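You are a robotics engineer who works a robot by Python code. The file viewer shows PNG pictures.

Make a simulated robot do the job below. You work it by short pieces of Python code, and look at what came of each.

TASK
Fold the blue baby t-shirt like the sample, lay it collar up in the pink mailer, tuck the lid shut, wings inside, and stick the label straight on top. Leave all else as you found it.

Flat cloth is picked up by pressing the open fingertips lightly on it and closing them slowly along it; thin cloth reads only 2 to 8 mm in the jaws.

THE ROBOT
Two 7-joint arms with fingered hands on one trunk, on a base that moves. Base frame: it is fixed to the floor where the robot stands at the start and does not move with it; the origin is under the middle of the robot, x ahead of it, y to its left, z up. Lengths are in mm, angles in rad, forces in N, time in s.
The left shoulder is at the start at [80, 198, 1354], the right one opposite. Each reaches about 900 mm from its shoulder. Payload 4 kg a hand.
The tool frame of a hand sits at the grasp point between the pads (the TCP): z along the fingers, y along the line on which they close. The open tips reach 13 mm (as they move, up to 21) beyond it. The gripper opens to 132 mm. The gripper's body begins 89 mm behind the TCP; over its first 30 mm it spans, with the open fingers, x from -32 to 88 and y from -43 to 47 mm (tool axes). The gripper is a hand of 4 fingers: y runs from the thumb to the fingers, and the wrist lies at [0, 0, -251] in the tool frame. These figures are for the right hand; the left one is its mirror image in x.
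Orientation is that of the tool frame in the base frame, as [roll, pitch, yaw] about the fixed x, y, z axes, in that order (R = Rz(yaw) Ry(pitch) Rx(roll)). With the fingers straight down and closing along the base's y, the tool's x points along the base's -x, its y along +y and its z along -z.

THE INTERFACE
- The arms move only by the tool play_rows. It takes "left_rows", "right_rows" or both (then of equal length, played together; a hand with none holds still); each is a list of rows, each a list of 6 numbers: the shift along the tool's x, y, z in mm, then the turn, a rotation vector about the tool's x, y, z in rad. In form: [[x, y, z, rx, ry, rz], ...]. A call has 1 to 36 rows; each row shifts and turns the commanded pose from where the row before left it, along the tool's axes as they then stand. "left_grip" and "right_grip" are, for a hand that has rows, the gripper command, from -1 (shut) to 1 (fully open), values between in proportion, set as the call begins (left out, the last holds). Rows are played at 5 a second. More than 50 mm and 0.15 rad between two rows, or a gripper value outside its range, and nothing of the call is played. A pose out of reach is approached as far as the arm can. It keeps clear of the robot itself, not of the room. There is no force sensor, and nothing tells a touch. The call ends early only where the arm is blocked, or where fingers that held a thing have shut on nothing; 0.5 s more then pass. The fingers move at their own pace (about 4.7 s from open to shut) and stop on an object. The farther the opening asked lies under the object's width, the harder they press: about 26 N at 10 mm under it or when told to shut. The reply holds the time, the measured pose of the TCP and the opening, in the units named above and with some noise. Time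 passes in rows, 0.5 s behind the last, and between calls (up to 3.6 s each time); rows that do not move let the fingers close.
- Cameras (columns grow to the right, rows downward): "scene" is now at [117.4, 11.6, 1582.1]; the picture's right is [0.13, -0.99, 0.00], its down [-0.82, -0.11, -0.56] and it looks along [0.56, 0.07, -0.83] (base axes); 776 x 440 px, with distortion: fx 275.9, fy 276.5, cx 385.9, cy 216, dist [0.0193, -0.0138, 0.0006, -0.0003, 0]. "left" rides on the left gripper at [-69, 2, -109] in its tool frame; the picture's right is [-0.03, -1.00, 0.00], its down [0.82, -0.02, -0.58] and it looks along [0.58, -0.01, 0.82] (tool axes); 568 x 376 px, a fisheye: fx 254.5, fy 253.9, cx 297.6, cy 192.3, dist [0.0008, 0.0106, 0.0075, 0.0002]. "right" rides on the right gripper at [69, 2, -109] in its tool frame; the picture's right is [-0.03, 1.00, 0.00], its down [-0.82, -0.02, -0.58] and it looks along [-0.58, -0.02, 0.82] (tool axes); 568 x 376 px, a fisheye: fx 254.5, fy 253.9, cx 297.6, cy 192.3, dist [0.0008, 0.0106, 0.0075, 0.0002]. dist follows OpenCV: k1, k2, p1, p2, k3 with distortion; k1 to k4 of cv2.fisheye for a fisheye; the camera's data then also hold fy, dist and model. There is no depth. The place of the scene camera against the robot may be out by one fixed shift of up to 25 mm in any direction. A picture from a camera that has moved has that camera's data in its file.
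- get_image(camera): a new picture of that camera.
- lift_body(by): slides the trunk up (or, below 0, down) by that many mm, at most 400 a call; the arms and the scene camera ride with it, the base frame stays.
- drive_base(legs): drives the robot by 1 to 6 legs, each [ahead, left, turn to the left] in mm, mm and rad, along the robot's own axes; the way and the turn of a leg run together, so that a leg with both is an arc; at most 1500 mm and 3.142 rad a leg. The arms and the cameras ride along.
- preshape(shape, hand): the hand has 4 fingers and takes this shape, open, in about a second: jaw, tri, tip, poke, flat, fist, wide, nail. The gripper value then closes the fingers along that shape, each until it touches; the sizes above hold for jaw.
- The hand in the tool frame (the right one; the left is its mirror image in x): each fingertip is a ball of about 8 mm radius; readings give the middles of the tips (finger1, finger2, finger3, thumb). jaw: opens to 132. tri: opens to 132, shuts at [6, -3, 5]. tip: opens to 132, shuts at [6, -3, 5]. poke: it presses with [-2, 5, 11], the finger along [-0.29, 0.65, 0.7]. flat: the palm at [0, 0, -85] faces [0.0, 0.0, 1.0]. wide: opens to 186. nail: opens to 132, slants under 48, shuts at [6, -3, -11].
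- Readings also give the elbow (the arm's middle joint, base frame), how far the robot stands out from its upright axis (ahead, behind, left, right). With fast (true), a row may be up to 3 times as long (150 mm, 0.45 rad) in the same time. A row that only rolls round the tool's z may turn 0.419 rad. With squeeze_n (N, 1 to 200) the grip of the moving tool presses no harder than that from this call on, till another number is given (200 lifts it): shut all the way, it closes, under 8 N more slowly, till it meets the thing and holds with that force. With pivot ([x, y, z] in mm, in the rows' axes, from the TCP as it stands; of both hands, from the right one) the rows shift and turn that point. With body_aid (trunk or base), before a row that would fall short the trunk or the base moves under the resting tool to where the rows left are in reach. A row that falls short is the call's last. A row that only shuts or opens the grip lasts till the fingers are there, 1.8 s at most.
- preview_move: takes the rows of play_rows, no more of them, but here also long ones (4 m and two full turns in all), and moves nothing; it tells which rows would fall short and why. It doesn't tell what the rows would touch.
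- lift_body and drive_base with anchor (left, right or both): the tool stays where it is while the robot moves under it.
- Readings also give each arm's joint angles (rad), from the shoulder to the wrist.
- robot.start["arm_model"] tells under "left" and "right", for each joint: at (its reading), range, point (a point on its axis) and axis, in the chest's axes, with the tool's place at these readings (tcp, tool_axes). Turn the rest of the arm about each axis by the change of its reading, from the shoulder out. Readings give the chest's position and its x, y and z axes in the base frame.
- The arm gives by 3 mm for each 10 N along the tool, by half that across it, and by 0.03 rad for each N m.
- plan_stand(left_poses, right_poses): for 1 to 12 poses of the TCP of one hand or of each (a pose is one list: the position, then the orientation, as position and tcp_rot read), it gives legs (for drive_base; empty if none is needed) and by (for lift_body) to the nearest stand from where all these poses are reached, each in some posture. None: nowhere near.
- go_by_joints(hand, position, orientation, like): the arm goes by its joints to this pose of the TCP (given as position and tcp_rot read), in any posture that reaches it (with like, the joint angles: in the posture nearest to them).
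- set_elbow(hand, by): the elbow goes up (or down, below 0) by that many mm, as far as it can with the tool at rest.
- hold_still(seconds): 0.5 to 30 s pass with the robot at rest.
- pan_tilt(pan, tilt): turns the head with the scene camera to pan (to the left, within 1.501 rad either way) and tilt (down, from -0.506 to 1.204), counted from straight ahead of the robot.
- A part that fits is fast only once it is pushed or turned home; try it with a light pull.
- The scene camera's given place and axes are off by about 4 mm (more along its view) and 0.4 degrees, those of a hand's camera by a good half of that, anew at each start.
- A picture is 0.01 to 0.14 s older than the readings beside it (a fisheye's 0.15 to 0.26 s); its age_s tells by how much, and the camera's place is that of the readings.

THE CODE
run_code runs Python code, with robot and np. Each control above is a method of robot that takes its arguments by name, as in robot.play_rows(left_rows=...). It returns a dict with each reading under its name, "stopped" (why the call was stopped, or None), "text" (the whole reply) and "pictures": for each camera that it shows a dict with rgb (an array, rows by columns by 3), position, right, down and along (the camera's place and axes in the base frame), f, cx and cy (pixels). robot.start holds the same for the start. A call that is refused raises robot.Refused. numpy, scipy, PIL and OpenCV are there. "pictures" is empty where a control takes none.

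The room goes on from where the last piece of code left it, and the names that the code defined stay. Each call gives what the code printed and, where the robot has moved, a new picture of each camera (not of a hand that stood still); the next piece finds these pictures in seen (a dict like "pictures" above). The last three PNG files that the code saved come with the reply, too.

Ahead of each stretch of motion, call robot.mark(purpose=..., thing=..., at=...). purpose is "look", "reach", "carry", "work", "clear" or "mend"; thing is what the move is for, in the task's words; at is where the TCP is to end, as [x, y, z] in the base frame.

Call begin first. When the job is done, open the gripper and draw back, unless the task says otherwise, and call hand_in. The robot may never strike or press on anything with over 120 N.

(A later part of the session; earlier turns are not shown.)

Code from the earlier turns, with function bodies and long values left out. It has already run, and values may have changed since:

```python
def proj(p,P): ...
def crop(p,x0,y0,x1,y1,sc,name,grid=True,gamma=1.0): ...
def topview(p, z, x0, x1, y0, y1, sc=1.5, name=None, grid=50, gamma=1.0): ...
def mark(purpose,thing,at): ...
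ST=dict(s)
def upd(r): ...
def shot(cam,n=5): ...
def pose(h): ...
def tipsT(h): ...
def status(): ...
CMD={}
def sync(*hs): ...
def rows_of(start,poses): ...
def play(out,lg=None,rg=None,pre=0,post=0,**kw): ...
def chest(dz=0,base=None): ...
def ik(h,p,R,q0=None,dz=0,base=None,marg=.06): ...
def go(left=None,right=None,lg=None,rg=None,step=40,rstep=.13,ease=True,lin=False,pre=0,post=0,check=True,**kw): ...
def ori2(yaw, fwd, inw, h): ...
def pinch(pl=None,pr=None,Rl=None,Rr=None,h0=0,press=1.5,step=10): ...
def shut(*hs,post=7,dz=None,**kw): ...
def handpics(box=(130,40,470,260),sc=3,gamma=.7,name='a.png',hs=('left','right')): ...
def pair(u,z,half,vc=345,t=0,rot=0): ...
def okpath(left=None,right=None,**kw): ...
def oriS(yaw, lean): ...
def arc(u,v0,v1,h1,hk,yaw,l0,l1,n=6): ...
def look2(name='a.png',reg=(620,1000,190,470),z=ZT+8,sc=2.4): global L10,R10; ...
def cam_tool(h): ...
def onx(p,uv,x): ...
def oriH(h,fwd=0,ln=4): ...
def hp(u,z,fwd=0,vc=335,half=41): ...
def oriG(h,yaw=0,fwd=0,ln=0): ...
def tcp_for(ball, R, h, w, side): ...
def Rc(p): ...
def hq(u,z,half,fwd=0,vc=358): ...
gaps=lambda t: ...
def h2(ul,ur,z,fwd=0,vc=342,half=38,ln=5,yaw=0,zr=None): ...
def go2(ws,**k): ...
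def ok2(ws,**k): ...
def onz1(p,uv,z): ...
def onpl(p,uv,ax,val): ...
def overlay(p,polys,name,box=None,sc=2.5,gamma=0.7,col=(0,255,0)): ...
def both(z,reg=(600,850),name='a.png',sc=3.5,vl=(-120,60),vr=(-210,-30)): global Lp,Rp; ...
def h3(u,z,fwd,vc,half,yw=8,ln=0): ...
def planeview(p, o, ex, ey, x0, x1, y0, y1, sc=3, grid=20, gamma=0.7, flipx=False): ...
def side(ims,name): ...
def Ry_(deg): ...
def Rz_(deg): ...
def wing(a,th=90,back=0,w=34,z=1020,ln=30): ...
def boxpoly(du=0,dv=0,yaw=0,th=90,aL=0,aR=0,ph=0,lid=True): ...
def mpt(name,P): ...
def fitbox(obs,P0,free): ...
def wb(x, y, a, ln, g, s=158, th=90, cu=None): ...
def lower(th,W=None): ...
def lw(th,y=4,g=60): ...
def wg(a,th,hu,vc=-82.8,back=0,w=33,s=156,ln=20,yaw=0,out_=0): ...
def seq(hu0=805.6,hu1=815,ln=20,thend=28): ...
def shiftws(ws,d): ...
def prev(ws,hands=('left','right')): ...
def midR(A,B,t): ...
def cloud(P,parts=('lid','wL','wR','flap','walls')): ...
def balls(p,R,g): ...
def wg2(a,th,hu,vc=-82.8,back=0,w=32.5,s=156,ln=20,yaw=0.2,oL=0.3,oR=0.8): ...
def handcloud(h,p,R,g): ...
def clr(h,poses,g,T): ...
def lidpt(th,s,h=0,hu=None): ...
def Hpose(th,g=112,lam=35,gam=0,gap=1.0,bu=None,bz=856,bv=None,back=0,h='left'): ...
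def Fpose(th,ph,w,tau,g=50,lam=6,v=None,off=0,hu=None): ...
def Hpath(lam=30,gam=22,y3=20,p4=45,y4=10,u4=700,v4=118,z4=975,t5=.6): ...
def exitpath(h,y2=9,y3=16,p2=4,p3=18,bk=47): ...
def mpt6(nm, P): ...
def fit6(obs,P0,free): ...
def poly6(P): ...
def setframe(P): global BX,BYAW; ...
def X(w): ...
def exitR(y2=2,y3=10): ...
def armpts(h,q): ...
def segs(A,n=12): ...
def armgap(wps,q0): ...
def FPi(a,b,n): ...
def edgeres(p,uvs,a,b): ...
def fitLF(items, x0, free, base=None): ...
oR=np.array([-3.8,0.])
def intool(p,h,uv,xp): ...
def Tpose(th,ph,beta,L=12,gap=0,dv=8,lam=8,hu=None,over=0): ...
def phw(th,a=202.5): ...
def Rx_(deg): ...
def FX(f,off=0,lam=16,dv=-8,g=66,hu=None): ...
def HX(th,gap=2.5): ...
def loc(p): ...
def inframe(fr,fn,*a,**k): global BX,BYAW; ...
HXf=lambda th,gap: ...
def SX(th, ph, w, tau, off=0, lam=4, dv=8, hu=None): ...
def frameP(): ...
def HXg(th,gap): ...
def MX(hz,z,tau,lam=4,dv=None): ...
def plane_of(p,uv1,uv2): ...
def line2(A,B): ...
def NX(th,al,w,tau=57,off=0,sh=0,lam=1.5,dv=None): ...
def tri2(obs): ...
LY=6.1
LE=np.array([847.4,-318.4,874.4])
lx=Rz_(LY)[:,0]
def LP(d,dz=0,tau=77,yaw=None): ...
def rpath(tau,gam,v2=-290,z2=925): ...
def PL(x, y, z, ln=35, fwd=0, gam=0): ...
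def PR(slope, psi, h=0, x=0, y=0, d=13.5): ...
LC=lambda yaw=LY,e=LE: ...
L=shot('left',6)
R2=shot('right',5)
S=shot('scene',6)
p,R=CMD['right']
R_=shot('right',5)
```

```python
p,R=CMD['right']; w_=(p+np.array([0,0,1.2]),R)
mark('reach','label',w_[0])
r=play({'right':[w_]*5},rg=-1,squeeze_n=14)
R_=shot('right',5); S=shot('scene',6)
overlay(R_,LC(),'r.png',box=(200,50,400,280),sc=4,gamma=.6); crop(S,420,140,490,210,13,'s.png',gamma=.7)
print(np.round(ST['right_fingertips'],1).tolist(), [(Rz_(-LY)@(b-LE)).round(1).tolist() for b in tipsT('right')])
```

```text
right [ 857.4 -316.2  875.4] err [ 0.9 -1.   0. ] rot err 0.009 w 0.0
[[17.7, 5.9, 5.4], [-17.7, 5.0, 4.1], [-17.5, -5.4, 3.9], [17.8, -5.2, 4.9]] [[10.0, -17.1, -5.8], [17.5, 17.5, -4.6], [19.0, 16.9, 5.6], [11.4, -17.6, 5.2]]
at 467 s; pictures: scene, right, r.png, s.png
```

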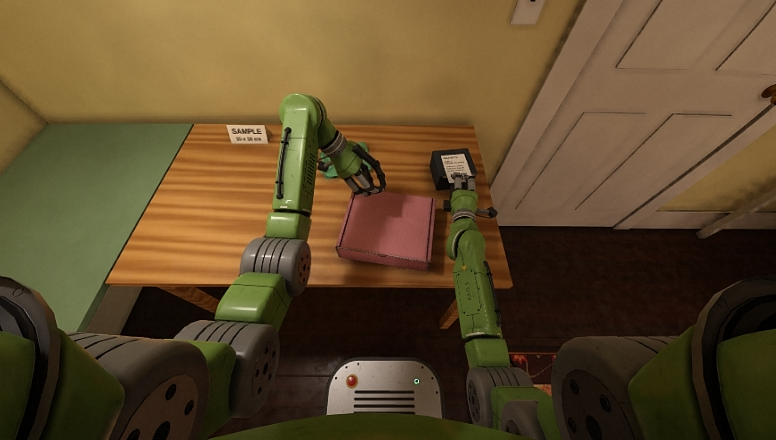

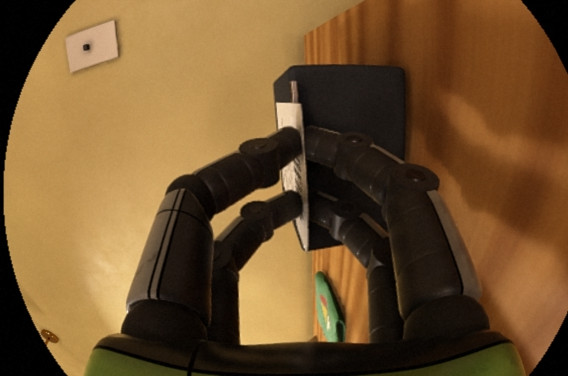

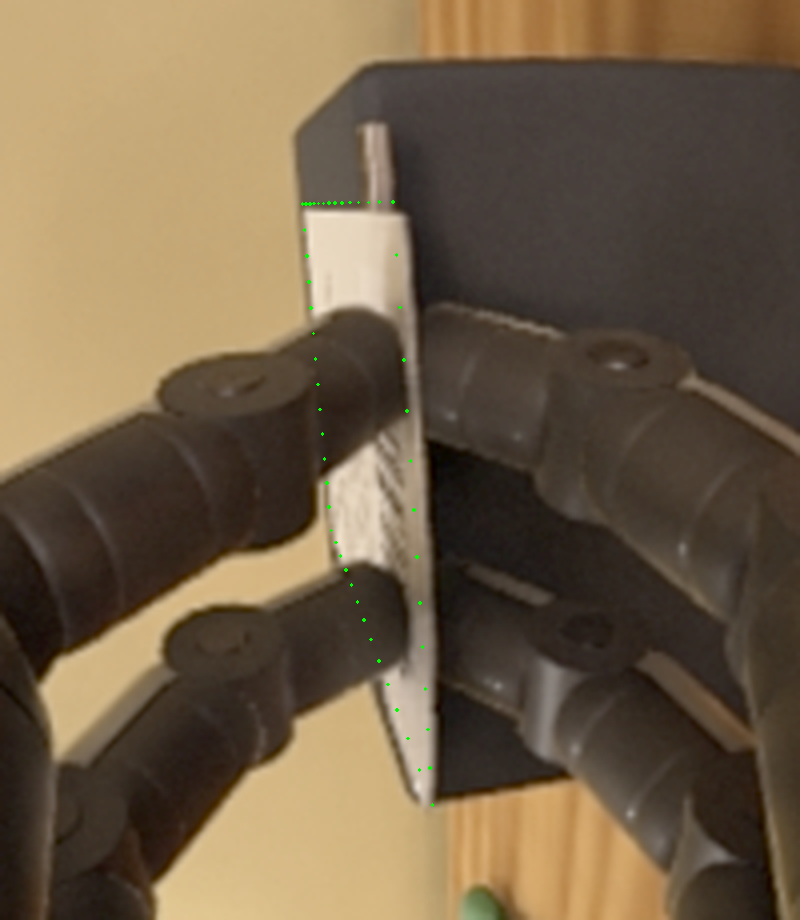

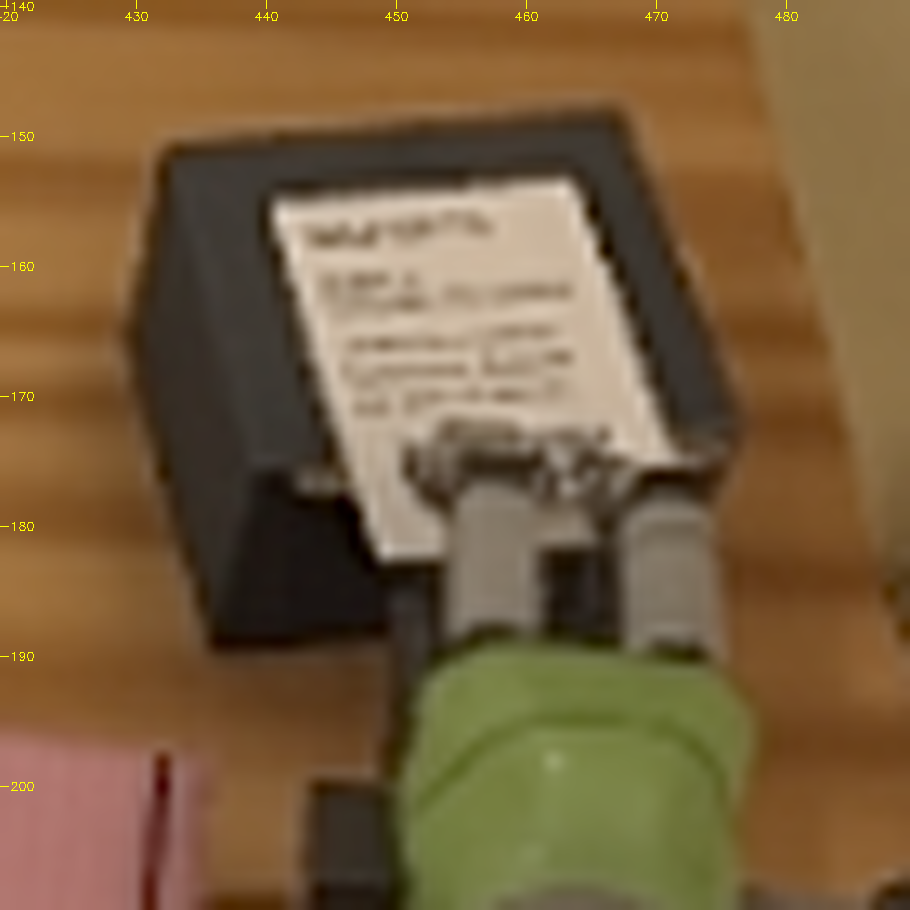

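```python
p,R=CMD['right']
wr=[(p+0.8*lx+np.array([0,0,10.]),R),(p+2.5*lx+np.array([0,0,21.]),R),(p+1*lx+np.array([0,0,34.]),R)]
mark('carry','label',wr[-1][0])
r=go(right=wr,step=5)
R_=shot('right',5); S=shot('scene',6)
overlay(R_,LC(),'r.png',box=(200,50,400,280),sc=4,gamma=.6); crop(S,420,140,490,210,13,'s.png',gamma=.7)
print(np.round(ST['right_fingertips'],1).tolist())
```

```text
right [ 858.  -316.3  909.2] err [ 0.5 -1.1 -0.2] rot err 0.008 w 0.0
[[18.0, 6.8, 4.1], [-17.8, 6.2, 4.3], [-18.1, -3.8, 2.6], [19.2, -5.1, 5.2]]
at 470 s; pictures: scene, right, r.png, s.png
```

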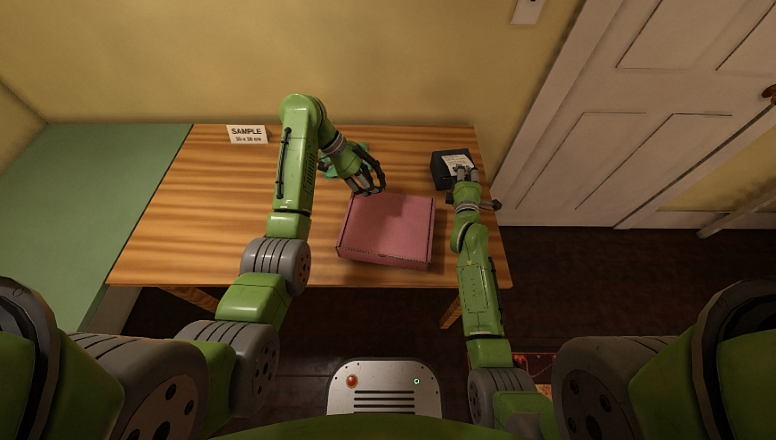

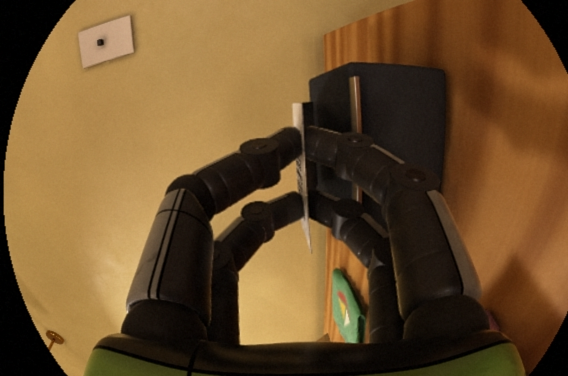

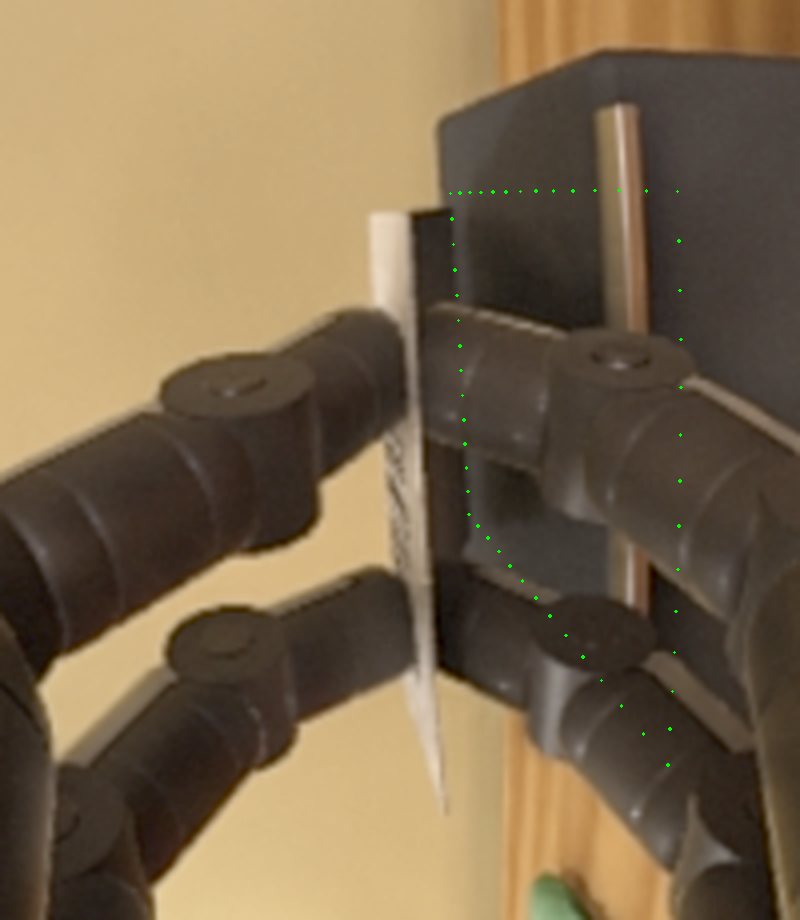

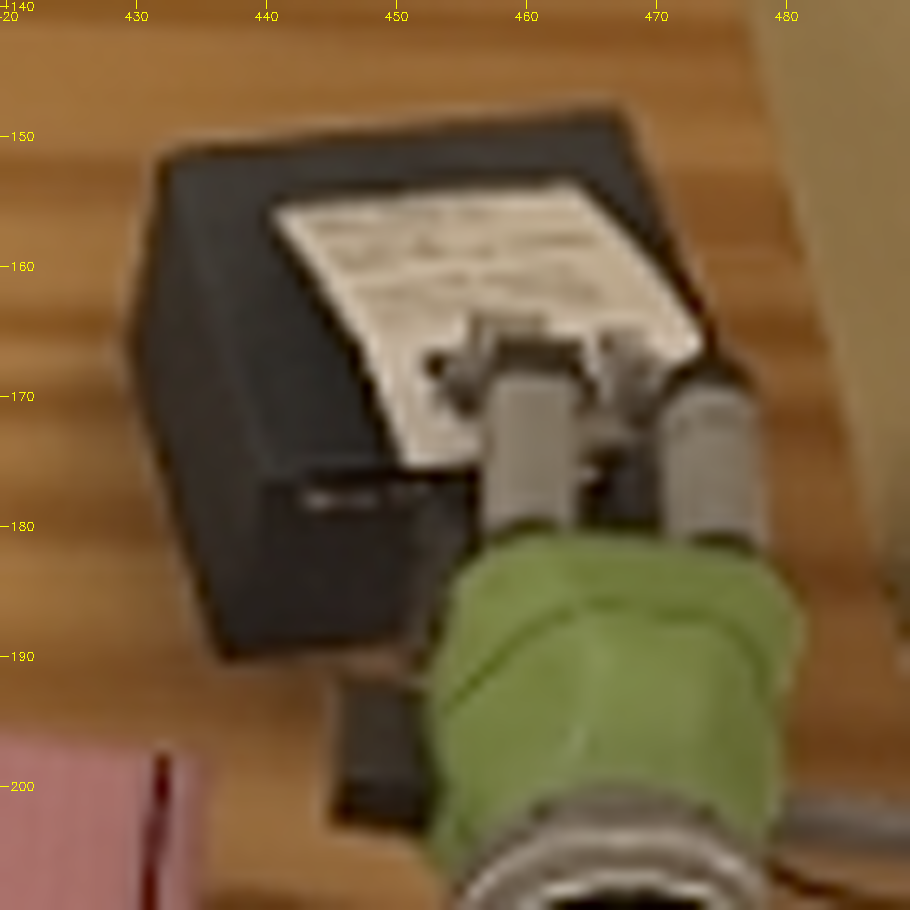

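```python
p,R=CMD['right']
wr=[(p-6*lx+np.array([0,0,18.]),R)]
r=go(right=wr,step=7)
R_=shot('right',5); S=shot('scene',6); L=shot('left',5)
overlay(R_,LC(),'r.png',box=(200,50,400,280),sc=4,gamma=.6); crop(S,420,135,490,205,13,'s.png',gamma=.7); crop(L,280,120,480,280,5,'l.png',gamma=.55)
```

```text
right [ 851.7 -316.7  927.2] err [ 0.2 -0.9 -0.2] rot err 0.008 w 0.0
at 471 s; pictures: scene, right, r.png, s.png, l.png
```

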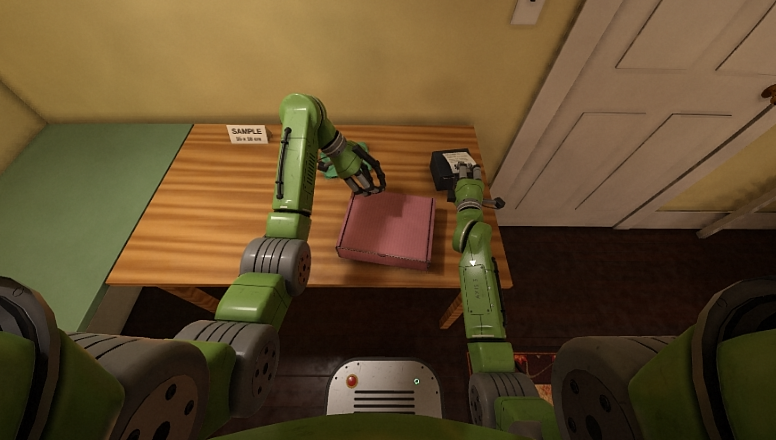

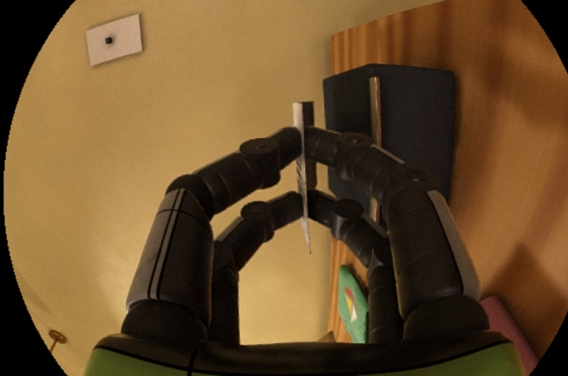

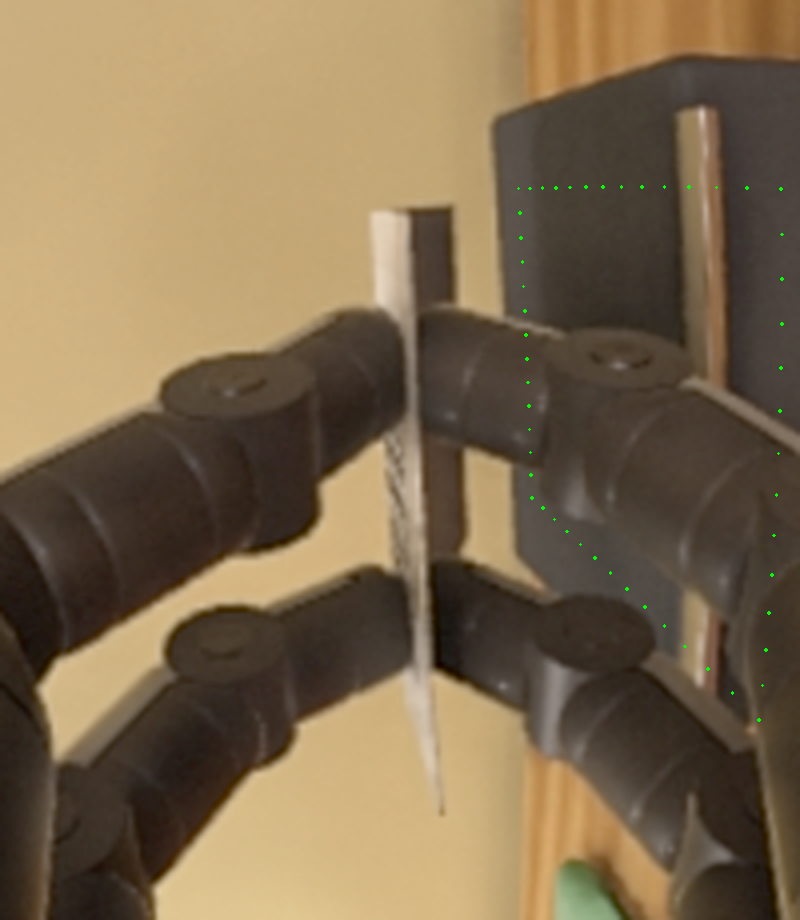

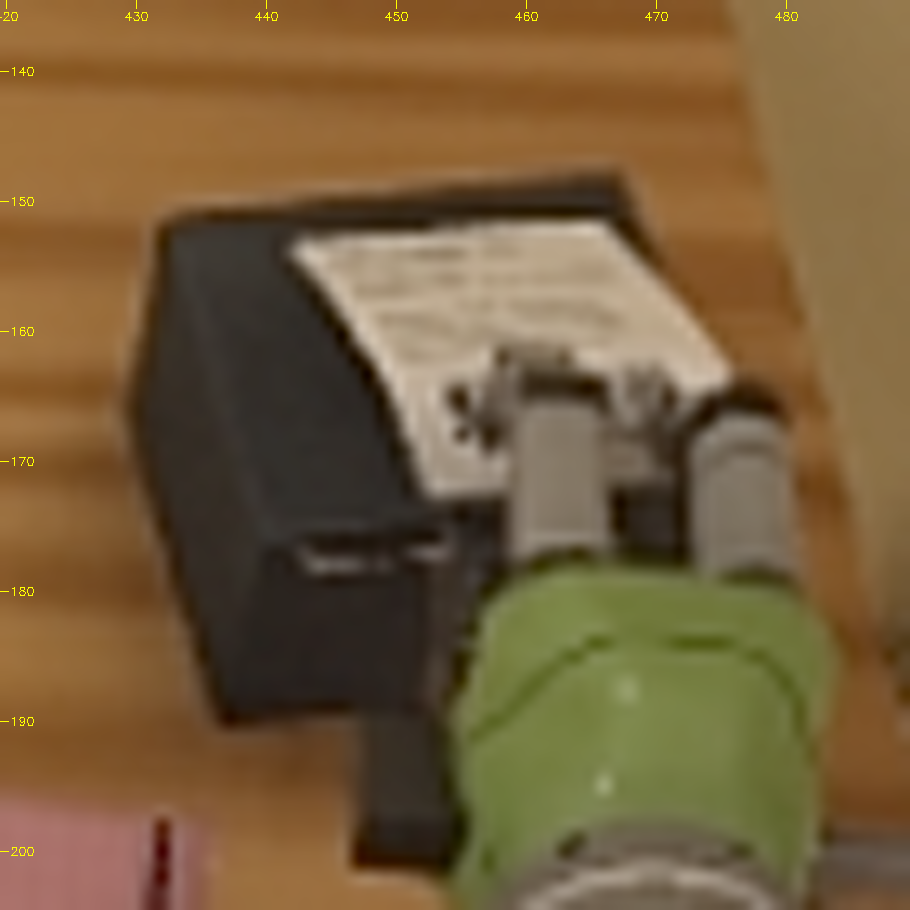

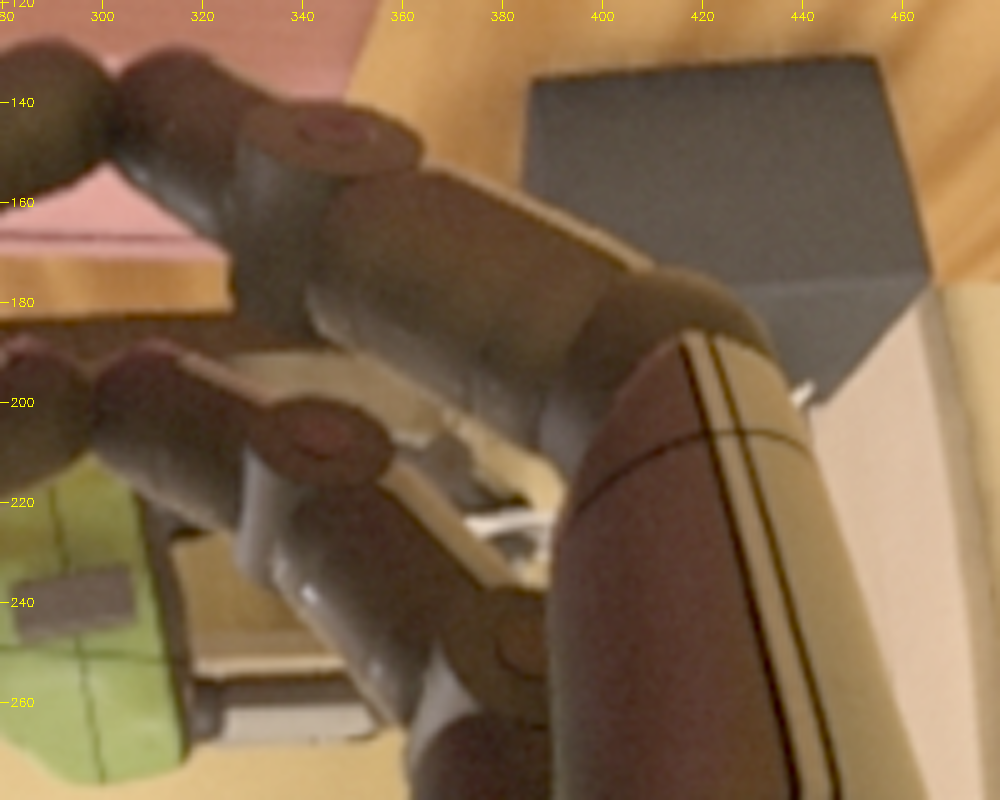

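```python
FLc,e1=tri2([(S,(441.8,153.3)),(R_,np.array((316.3,188))+oR)]); FRc,e2=tri2([(S,(466.3,151.5)),(R_,np.array((313,101.3))+oR)]); NLc,e3=tri2([(S,(452,172.7)),(R_,np.array((310.3,253.5))+oR)])
print(FLc,e1,FRc,e2,NLc,e3,np.linalg.norm(FLc-FRc))
pp,R=pose('right'); pin=pp+4.6*R[:,2]
for nm,q_ in (('FL',FLc),('FR',FRc),('NL',NLc)): print(nm,(Rz_(-LY)@(q_-pin)).round(1),'tool',(R.T@(q_-pp)).round(1))
print('far edge yaw',np.degrees(np.arctan2(-(FLc-FRc)[0],(FLc-FRc)[1])),'left edge yaw',np.degrees(np.arctan2((FLc-NLc)[1],(FLc-NLc)[0])))
S=shot('scene',8); L=shot('left',6)
o=topview(S,866,560,860,-270,80,sc=3,name='s.png',gamma=.7)
```

```text
[ 940.1 -265.8  900.6] [0.8, 0.8] [ 950.2 -343.8  898.4] [0.9, 0.9] [ 837.4 -279.3  927.3] [0.4, 0.4] 78.66396753155509
FL [ 89.   42.3 -25.7] tool [-62.5  11.6  84.2]
FR [ 90.7 -36.3 -28. ] tool [ 13.4   9.6 104.8]
NL [-14.6  39.8   0.9] tool [-35.1   3.7 -19. ]
far edge yaw 7.347259755396995 left edge yaw 7.503435136029676
at 471 s; pictures: s.png
```

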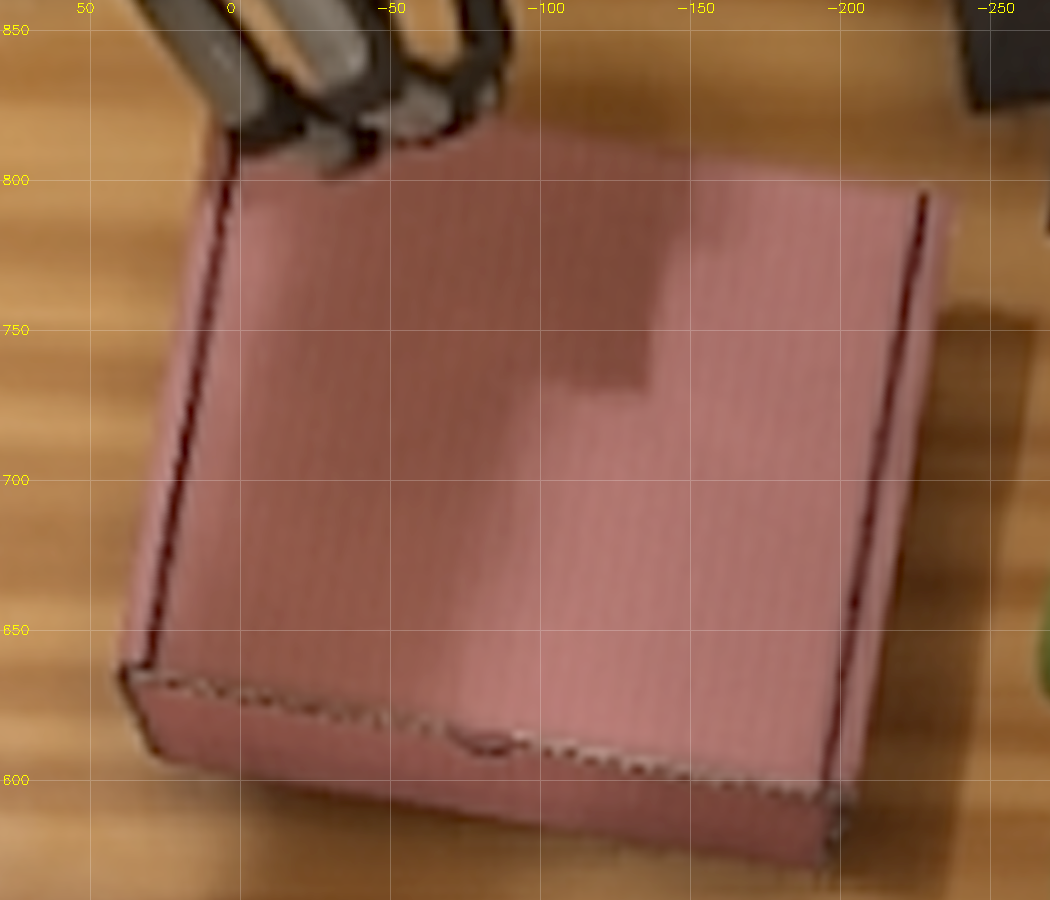

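```python
yw=-9.4; ctr=np.array([714.,-99.]); BXc=np.array([ctr[0],ctr[1],866.0]); Qc=Rz_(yw)
LH=6.9; Rrel=Rz_(-LH)@pose('right')[1]; yoff=2.0   # hand in the label's heading frame; label centre line is yoff left of the pinch
def PR(delta,hz,z,x=0,y=0,dyaw=0):
    # pinch point hz before the far edge (at x+59) and z above the lid
    Qq=Qc@Rz_(dyaw); R=Qq@Ry_(delta)@Rx_(-0.8)@Rrel
    pin=BXc+Qc@np.array([x+59,y,0])+Qq@np.array([-hz,-yoff,z])
    return (pin-4.6*R[:,2],R)
hover=PR(12,88.3,49+10); land=PR(12,88.3,48); lay=PR(20,96.5,28)
print(np.round(lay[1],2).tolist(),lay[0].round())
P,rr=handcloud('right',*lay,10); m=(Qc.T@(P-BXc).T)[0]>-112; print('right clr',(P[m,2]-rr[m]).min()-866)
q=None
for w_ in [(np.array([780,-305,950.]),CMD['right'][1]),(np.array([700,-200,965.]),midR(CMD['right'][1],hover[1],.6)),hover,lay]: q,a,b=ik('right',*w_,q)
qR=q; AR=armpts('right',qR); print(AR.round())
print('left now',ST['left_elbow'],armpts('left',ST['left_joint angles']).round()[3])
for ln in (35,42):
  for q0 in ([-0.07,0.3,0.66,1.02,1.69,-2.55,-1.95],[0.1,0.1,1.2,0.9,1.9,-2.5,-1.6],[0.2,0.1,1.55,0.8,2.2,-2.5,-1.4]):
    q,a,b=ik('left',*PL(40,0,0,ln),q0); AL=armpts('left',q); print(ln,np.round(q,2),round(a),AL[3].round(),armgap([lay],qR)[0])
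```

```text
[[-0.39, -0.49, 0.78], [-0.91, 0.12, -0.39], [0.1, -0.86, -0.49]] [673. -93. 896.]
right clr -4.578420897131991
[[ 296. -284. 1391.]
 [ 295. -284. 1291.]
 [ 272. -320. 1129.]
 [ 314. -253.  977.]
 [ 370. -166.  967.]
 [ 477.    4. 1021.]
 [ 532.  -23.  986.]
 [ 673.  -93.  896.]]
left now [508.0, 46.0, 1064.0] [ 502.   98. 1064.]
35 [-0.2  0.3  0.5  1.1  1.5 -2.3 -2.1] 0 [ 479.   78. 1032.] [74]
35 [-0.2  0.2  0.7  1.   1.4 -2.2 -2.2] 0 [ 476.   79. 1045.] [77]
35 [-0.2  0.2  0.7  1.   1.4 -2.2 -2.2] 0 [ 476.   79. 1048.] [78]
42 [-0.1  0.3  0.5  1.1  1.6 -2.3 -2.2] 0 [ 478.   88. 1029.] [84]
42 [-0.1  0.2  0.7  0.9  1.5 -2.2 -2.2] 0 [ 476.   89. 1043.] [86]
42 [-0.1  0.2  0.7  0.9  1.5 -2.2 -2.3] 0 [ 476.   89. 1048.] [87]
at 471 s; pictures: none, as the robot has not moved
```

```python
mark('reach','label',PL(40,0,0)[0])
r=upd(robot.set_elbow(hand='left',by=110)); sync('left'); status()
AL=armpts('left',ST['left_joint angles']); print(AL.round())
lay=PR(22,95.5,31)
q,a,b=ik('left',*PL(40,0,0,35)); AL=armpts('left',q); print(np.round(q,2),round(a),AL[3].round(),armgap([hover,lay],qR)[0])
```

```text
left [774.1 -65.  945.4] x [-0.14, -0.81, 0.58] z [-0.09, -0.57, -0.82] w 1.6 jaw q [-0.07, 0.15, 1.38, 0.13, 1.34, -2.1, -2.45]
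right [ 852.  -316.7  927.1] x [-0.14, -0.99, -0.0] z [0.97, -0.13, -0.18] w 0.0 jaw q [-0.0, -0.19, 0.19, 1.73, 2.65, 0.43, 0.28]
base [213.1 -85.7] -0.002 chest z 1294.0 t 472.3
[[ 295.  111. 1394.]
 [ 295.  112. 1294.]
 [ 321.  110. 1128.]
 [ 489.   98. 1158.]
 [ 590.   92. 1132.]
 [ 796.   78. 1152.]
 [ 790.   38. 1095.]
 [ 773.  -65.  946.]]
[-0.2  0.1  1.3  0.2  1.2 -1.9 -2.5] 0 [ 474.   79. 1127.] [121, 110]
at 472 s; pictures: scene
```

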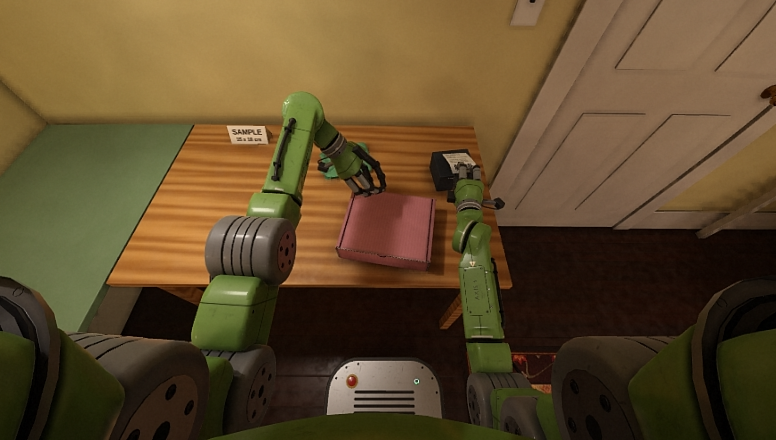

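```python
p,R=CMD['right']
def carry(hover):
    return [(p+np.array([-55,8,22.]),midR(R,hover[1],.1)),(np.array([715,-215,960.]),midR(R,hover[1],.55)),hover]
for D,hgt,ln in ((22,31,35),(17,34,35),(17,34,42),(14,37,42)):
    hover=PR(10,90,46+10); lay=PR(D,95,hgt)
    wr=carry(hover)+[lay,lay,lay]
    Lw=CMD['left']; wl=[Lw,Lw,Lw,PL(42,25,45,ln),PL(40,0,20,ln),PL(40,0,-2,ln)]
    t=robot.preview_move(left_rows=rows_of(CMD['left'],wl),right_rows=rows_of(CMD['right'],wr))['text'].split('\n')[0][:200]
    q,a,b=ik('left',*wl[-1]); AL=armpts('left',q)
    print(D,hgt,ln,t,armgap([lay],qR)[0])
```

```text
22 31 35 every row is in reach [110]
17 34 35 every row is in reach [124]
17 34 42 every row is in reach [127]
14 37 42 every row is in reach [135]
at 472 s; pictures: scene
```

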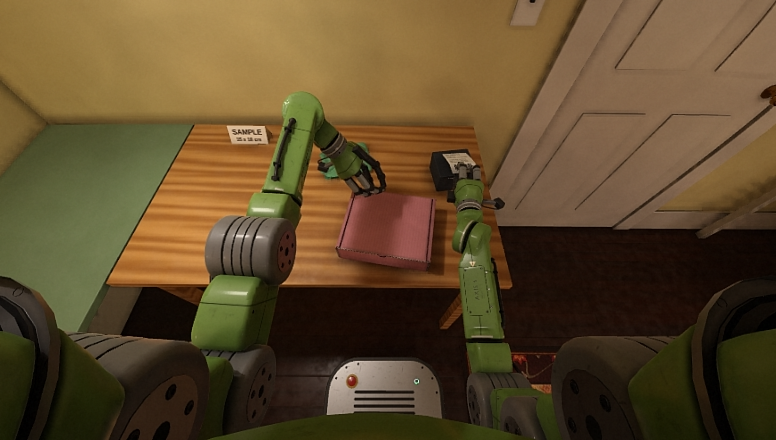

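```python
hover=PR(10,90,57)
mark('carry','label',hover[0])
r=go(right=carry(hover),step=26,rstep=.08,post=1)
R_=shot('right',6); S=shot('scene',8); L=shot('left',6)
tgt=[[BXc+Qc@np.array(q_) for q_ in ((-59,38.5,0),(59,38.5,0),(59,-38.5,0),(-59,-38.5,0),(-59,38.5,0))]]
overlay(R_,tgt,'r.png',sc=1.8,gamma=.7); overlay(L,tgt,'l.png',sc=1.8,gamma=.7); overlay(S,tgt,'s.png',box=(330,175,450,275),sc=8)
```

```text
right [679.2 -94.5 924.6] err [ 0.  -0.4  0. ] rot err 0.009 w 0.0
at 476 s; pictures: scene, right, r.png, l.png, s.png
```

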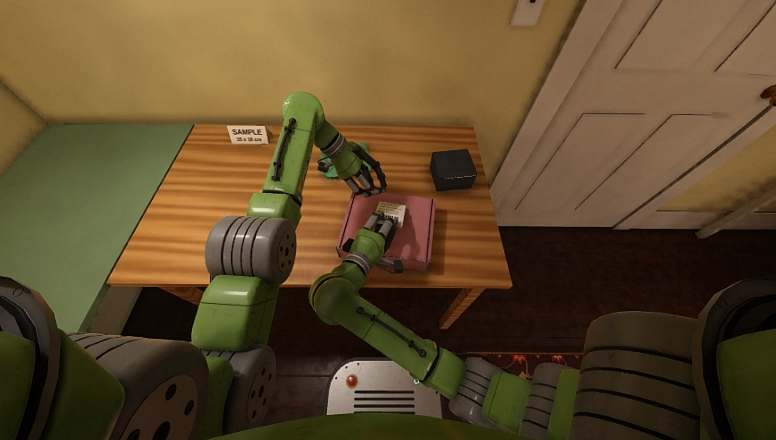

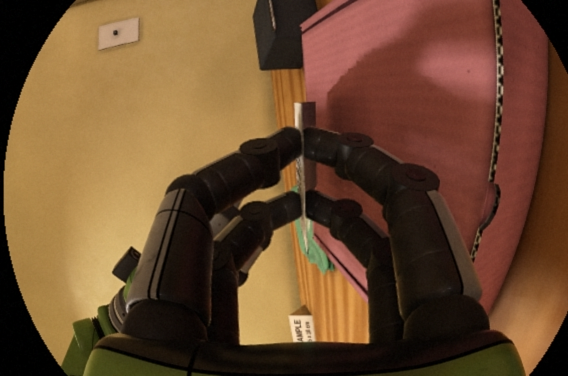

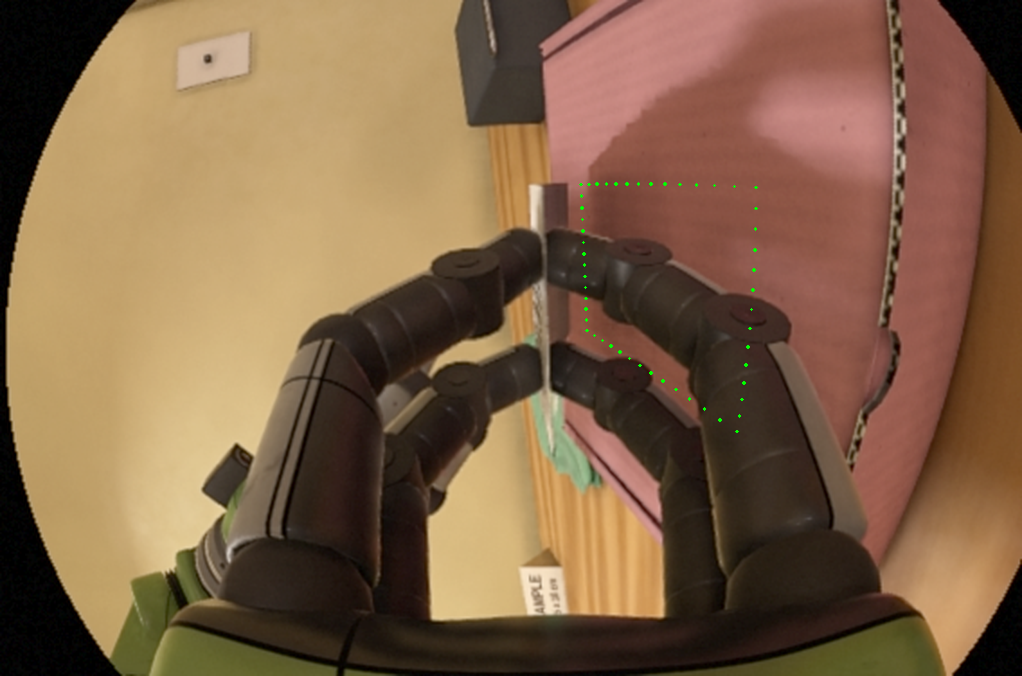

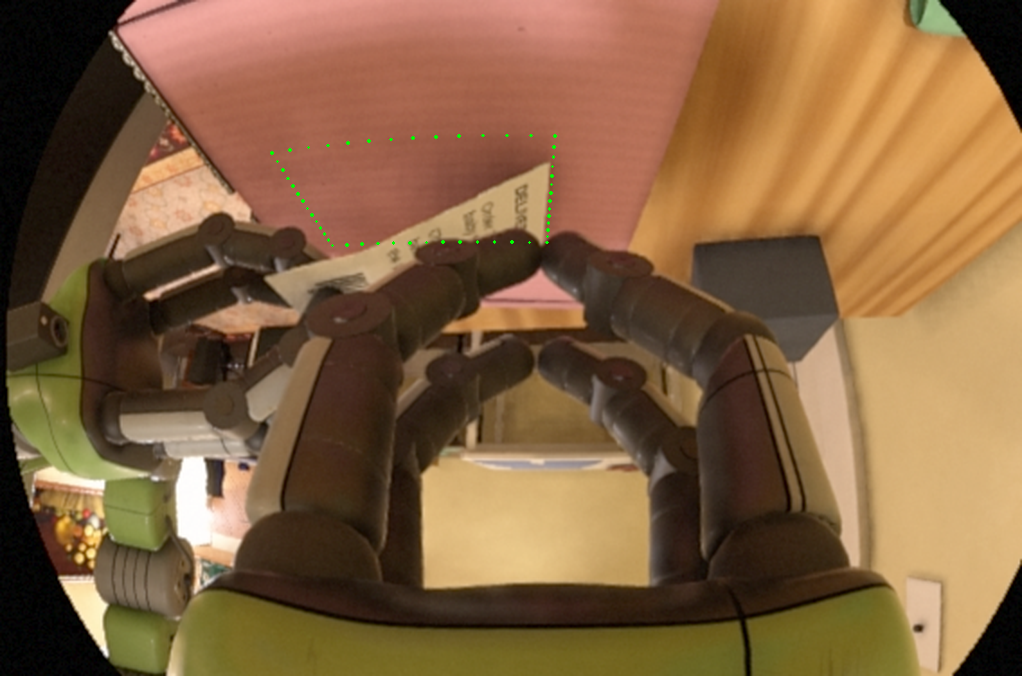

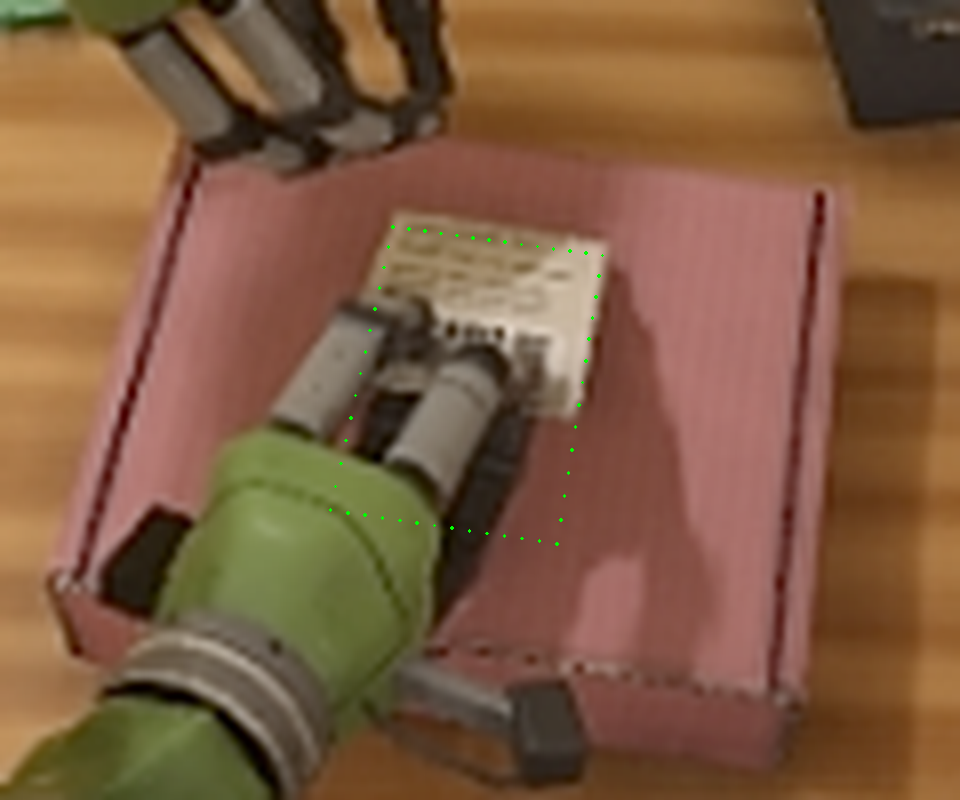

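```python
print(status())
print(tgt, oR, ctr, yw)
```

```text
left [773.8 -64.6 945.3] x [-0.14, -0.81, 0.58] z [-0.09, -0.57, -0.82] w 0.0 jaw q [-0.07, 0.15, 1.38, 0.13, 1.34, -2.11, -2.45]
right [679.2 -94.5 924.6] x [-0.41, -0.91, 0.05] z [0.85, -0.4, -0.34] w 0.0 jaw q [-1.04, -0.15, 0.26, 1.72, 1.31, 1.92, 0.62]
base [213.1 -85.7] -0.002 chest z 1294.0 t 475.8
None
[[array([662.1, -51.4, 866. ]), array([778.5, -70.7, 866. ]), array([ 765.9, -146.6,  866. ]), array([ 649.5, -127.3,  866. ]), array([662.1, -51.4, 866. ])]] [-3.8  0. ] [714. -99.] -9.4
at 476 s; pictures: none, as the robot has not moved
```

```python
p1=PR(10,90,46); p2=PR(18,95,33)
print(okpath(right=[p1,p2],step=5,rstep=.04)[0])
mark('carry','label',p2[0])
r=go(right=[p1],step=4,rstep=.04,post=1)
pr=shot('right',3); ps=shot('scene',3); pl=shot('left',3)
overlay(pr,tgt,'a.png',sc=2)
overlay(pl,tgt,'b.png',sc=2)
uv=np.array(proj(ps,np.array([[714,-99,866.]]))).reshape(-1,2)[0]; print(uv)
overlay(ps,tgt,'c.png',box=(int(uv[0]-70),int(uv[1]-60),int(uv[0]+70),int(uv[1]+60)),sc=7)
```

```text
True
right [679.2 -94.4 913.3] err [ 0.  -0.3 -0.3] rot err 0.009 w 0.0
[388.5 221.8]
at 477 s; pictures: scene, right, left, a.png, b.png, c.png
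```

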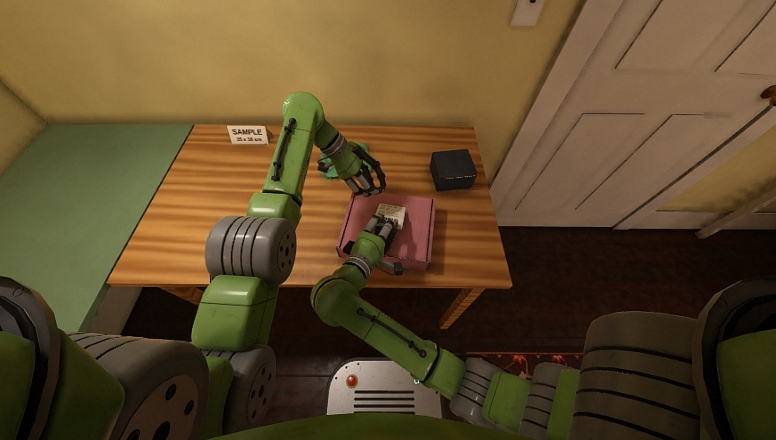

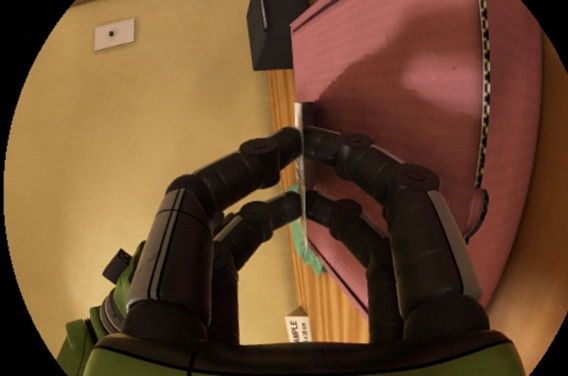

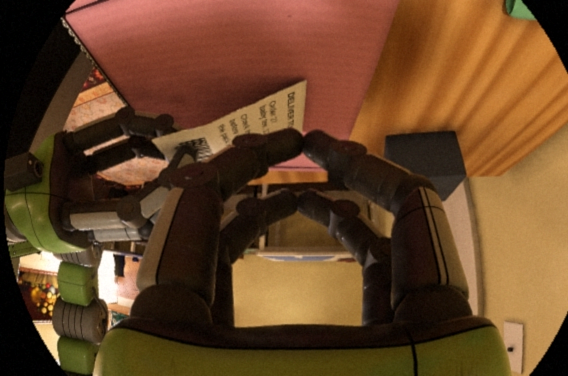

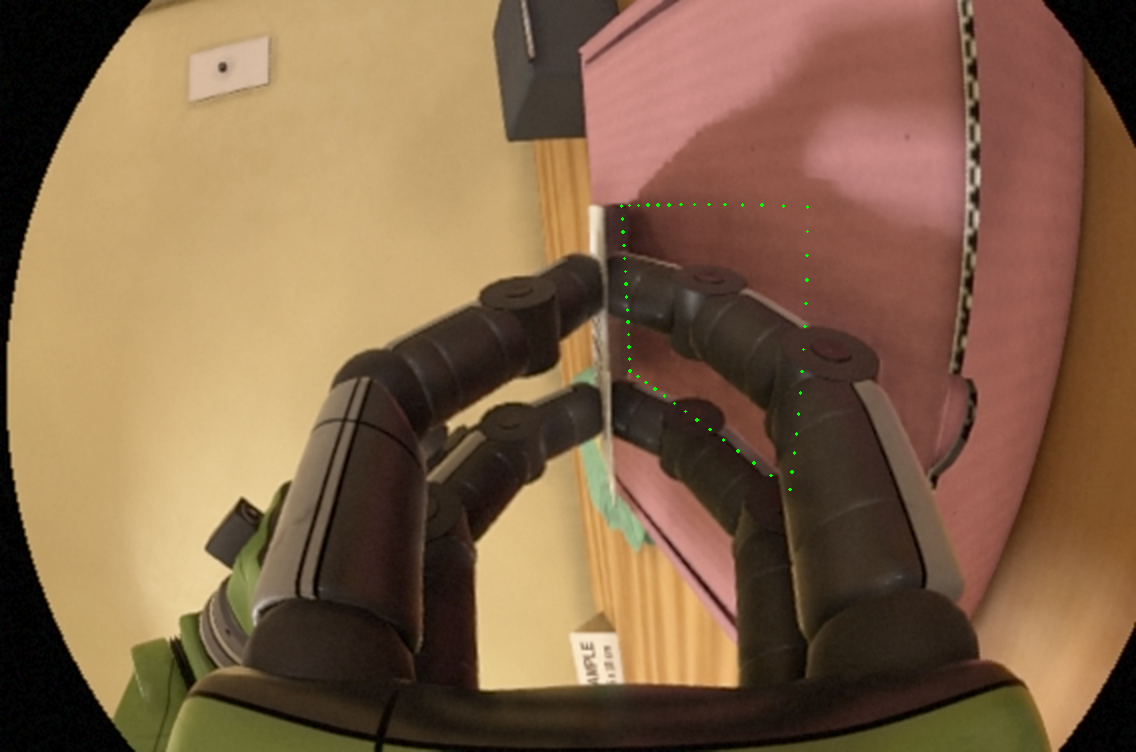

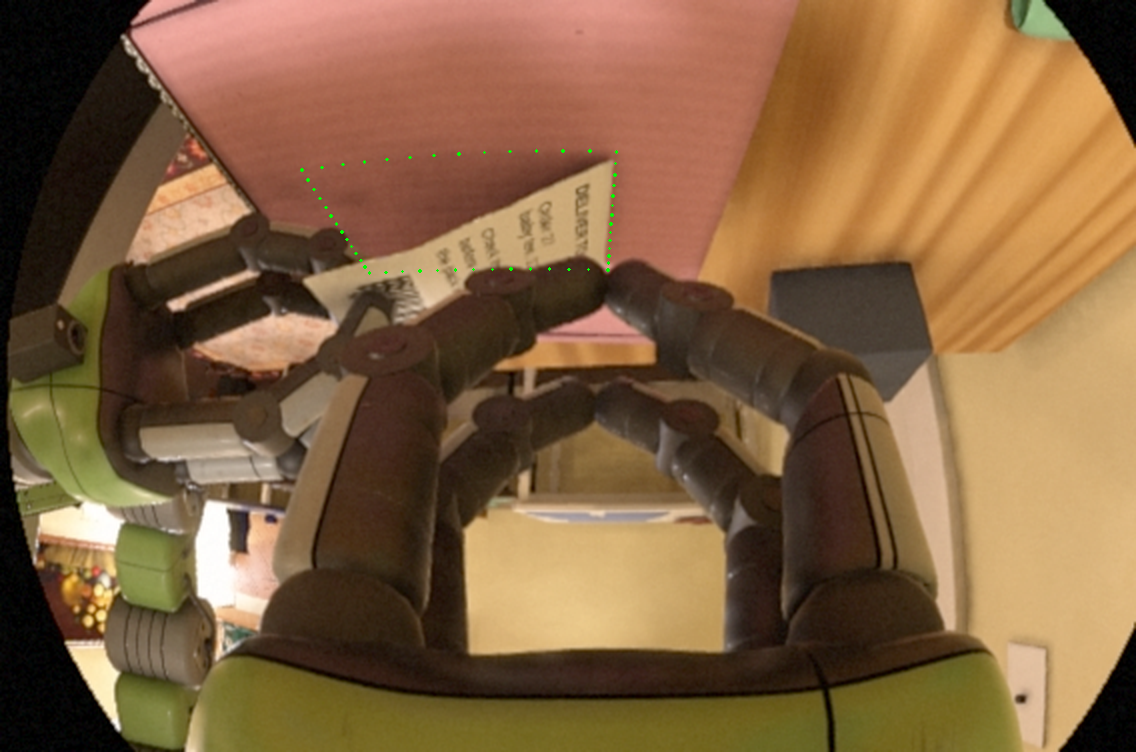

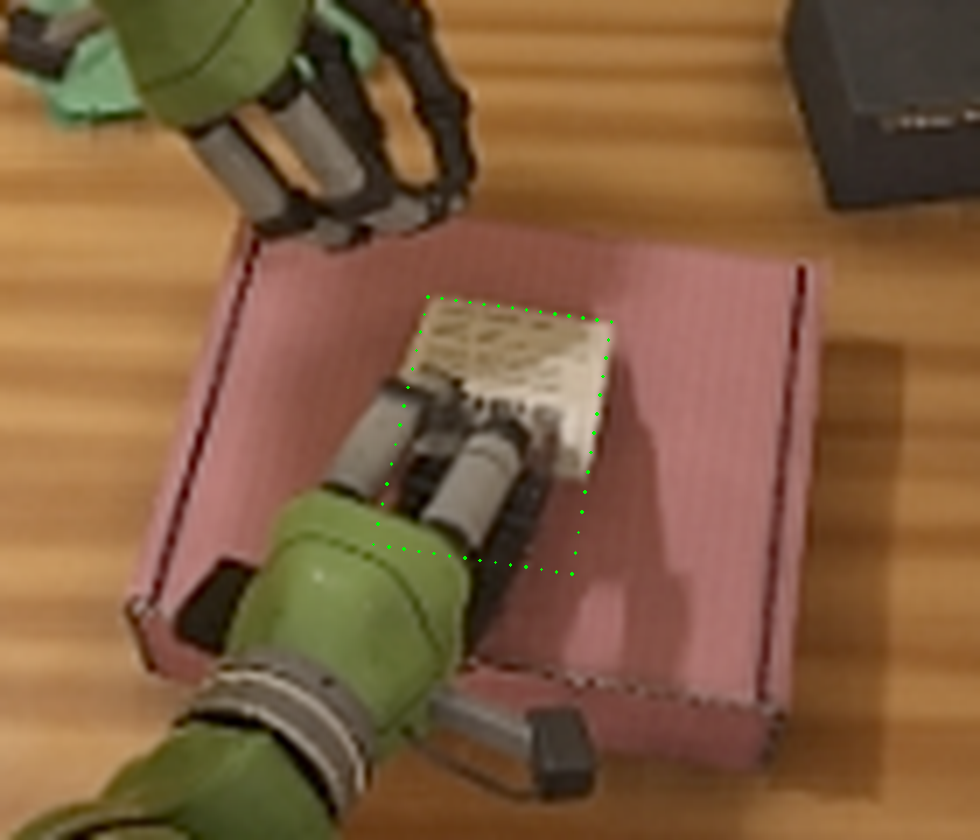

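```python
l1=PL(44,28,42,38)
print(okpath(right=[p2],left=[l1],step=6,rstep=.04)[0])
mark('carry','label',p2[0])
r=go(right=[p2],left=[l1],step=6,rstep=.04,post=1)
pr=shot('right',3); ps=shot('scene',3); pl=shot('left',3)
overlay(pr,tgt,'a.png',sc=2)
overlay(pl,tgt,'b.png',sc=2)
overlay(ps,tgt,'c.png',box=(int(uv[0]-70),int(uv[1]-60),int(uv[0]+70),int(uv[1]+60)),sc=7)
```

```text
True
left [760.2 -89.  929.9] err [ 0.1  0.8 -0.8] rot err 0.006 w 1.6
right [675.1 -93.6 900.7] err [ 0.6 -0.3 -0.4] rot err 0.009 w 0.0
at 479 s; pictures: scene, right, left, a.png, b.png, c.png
```

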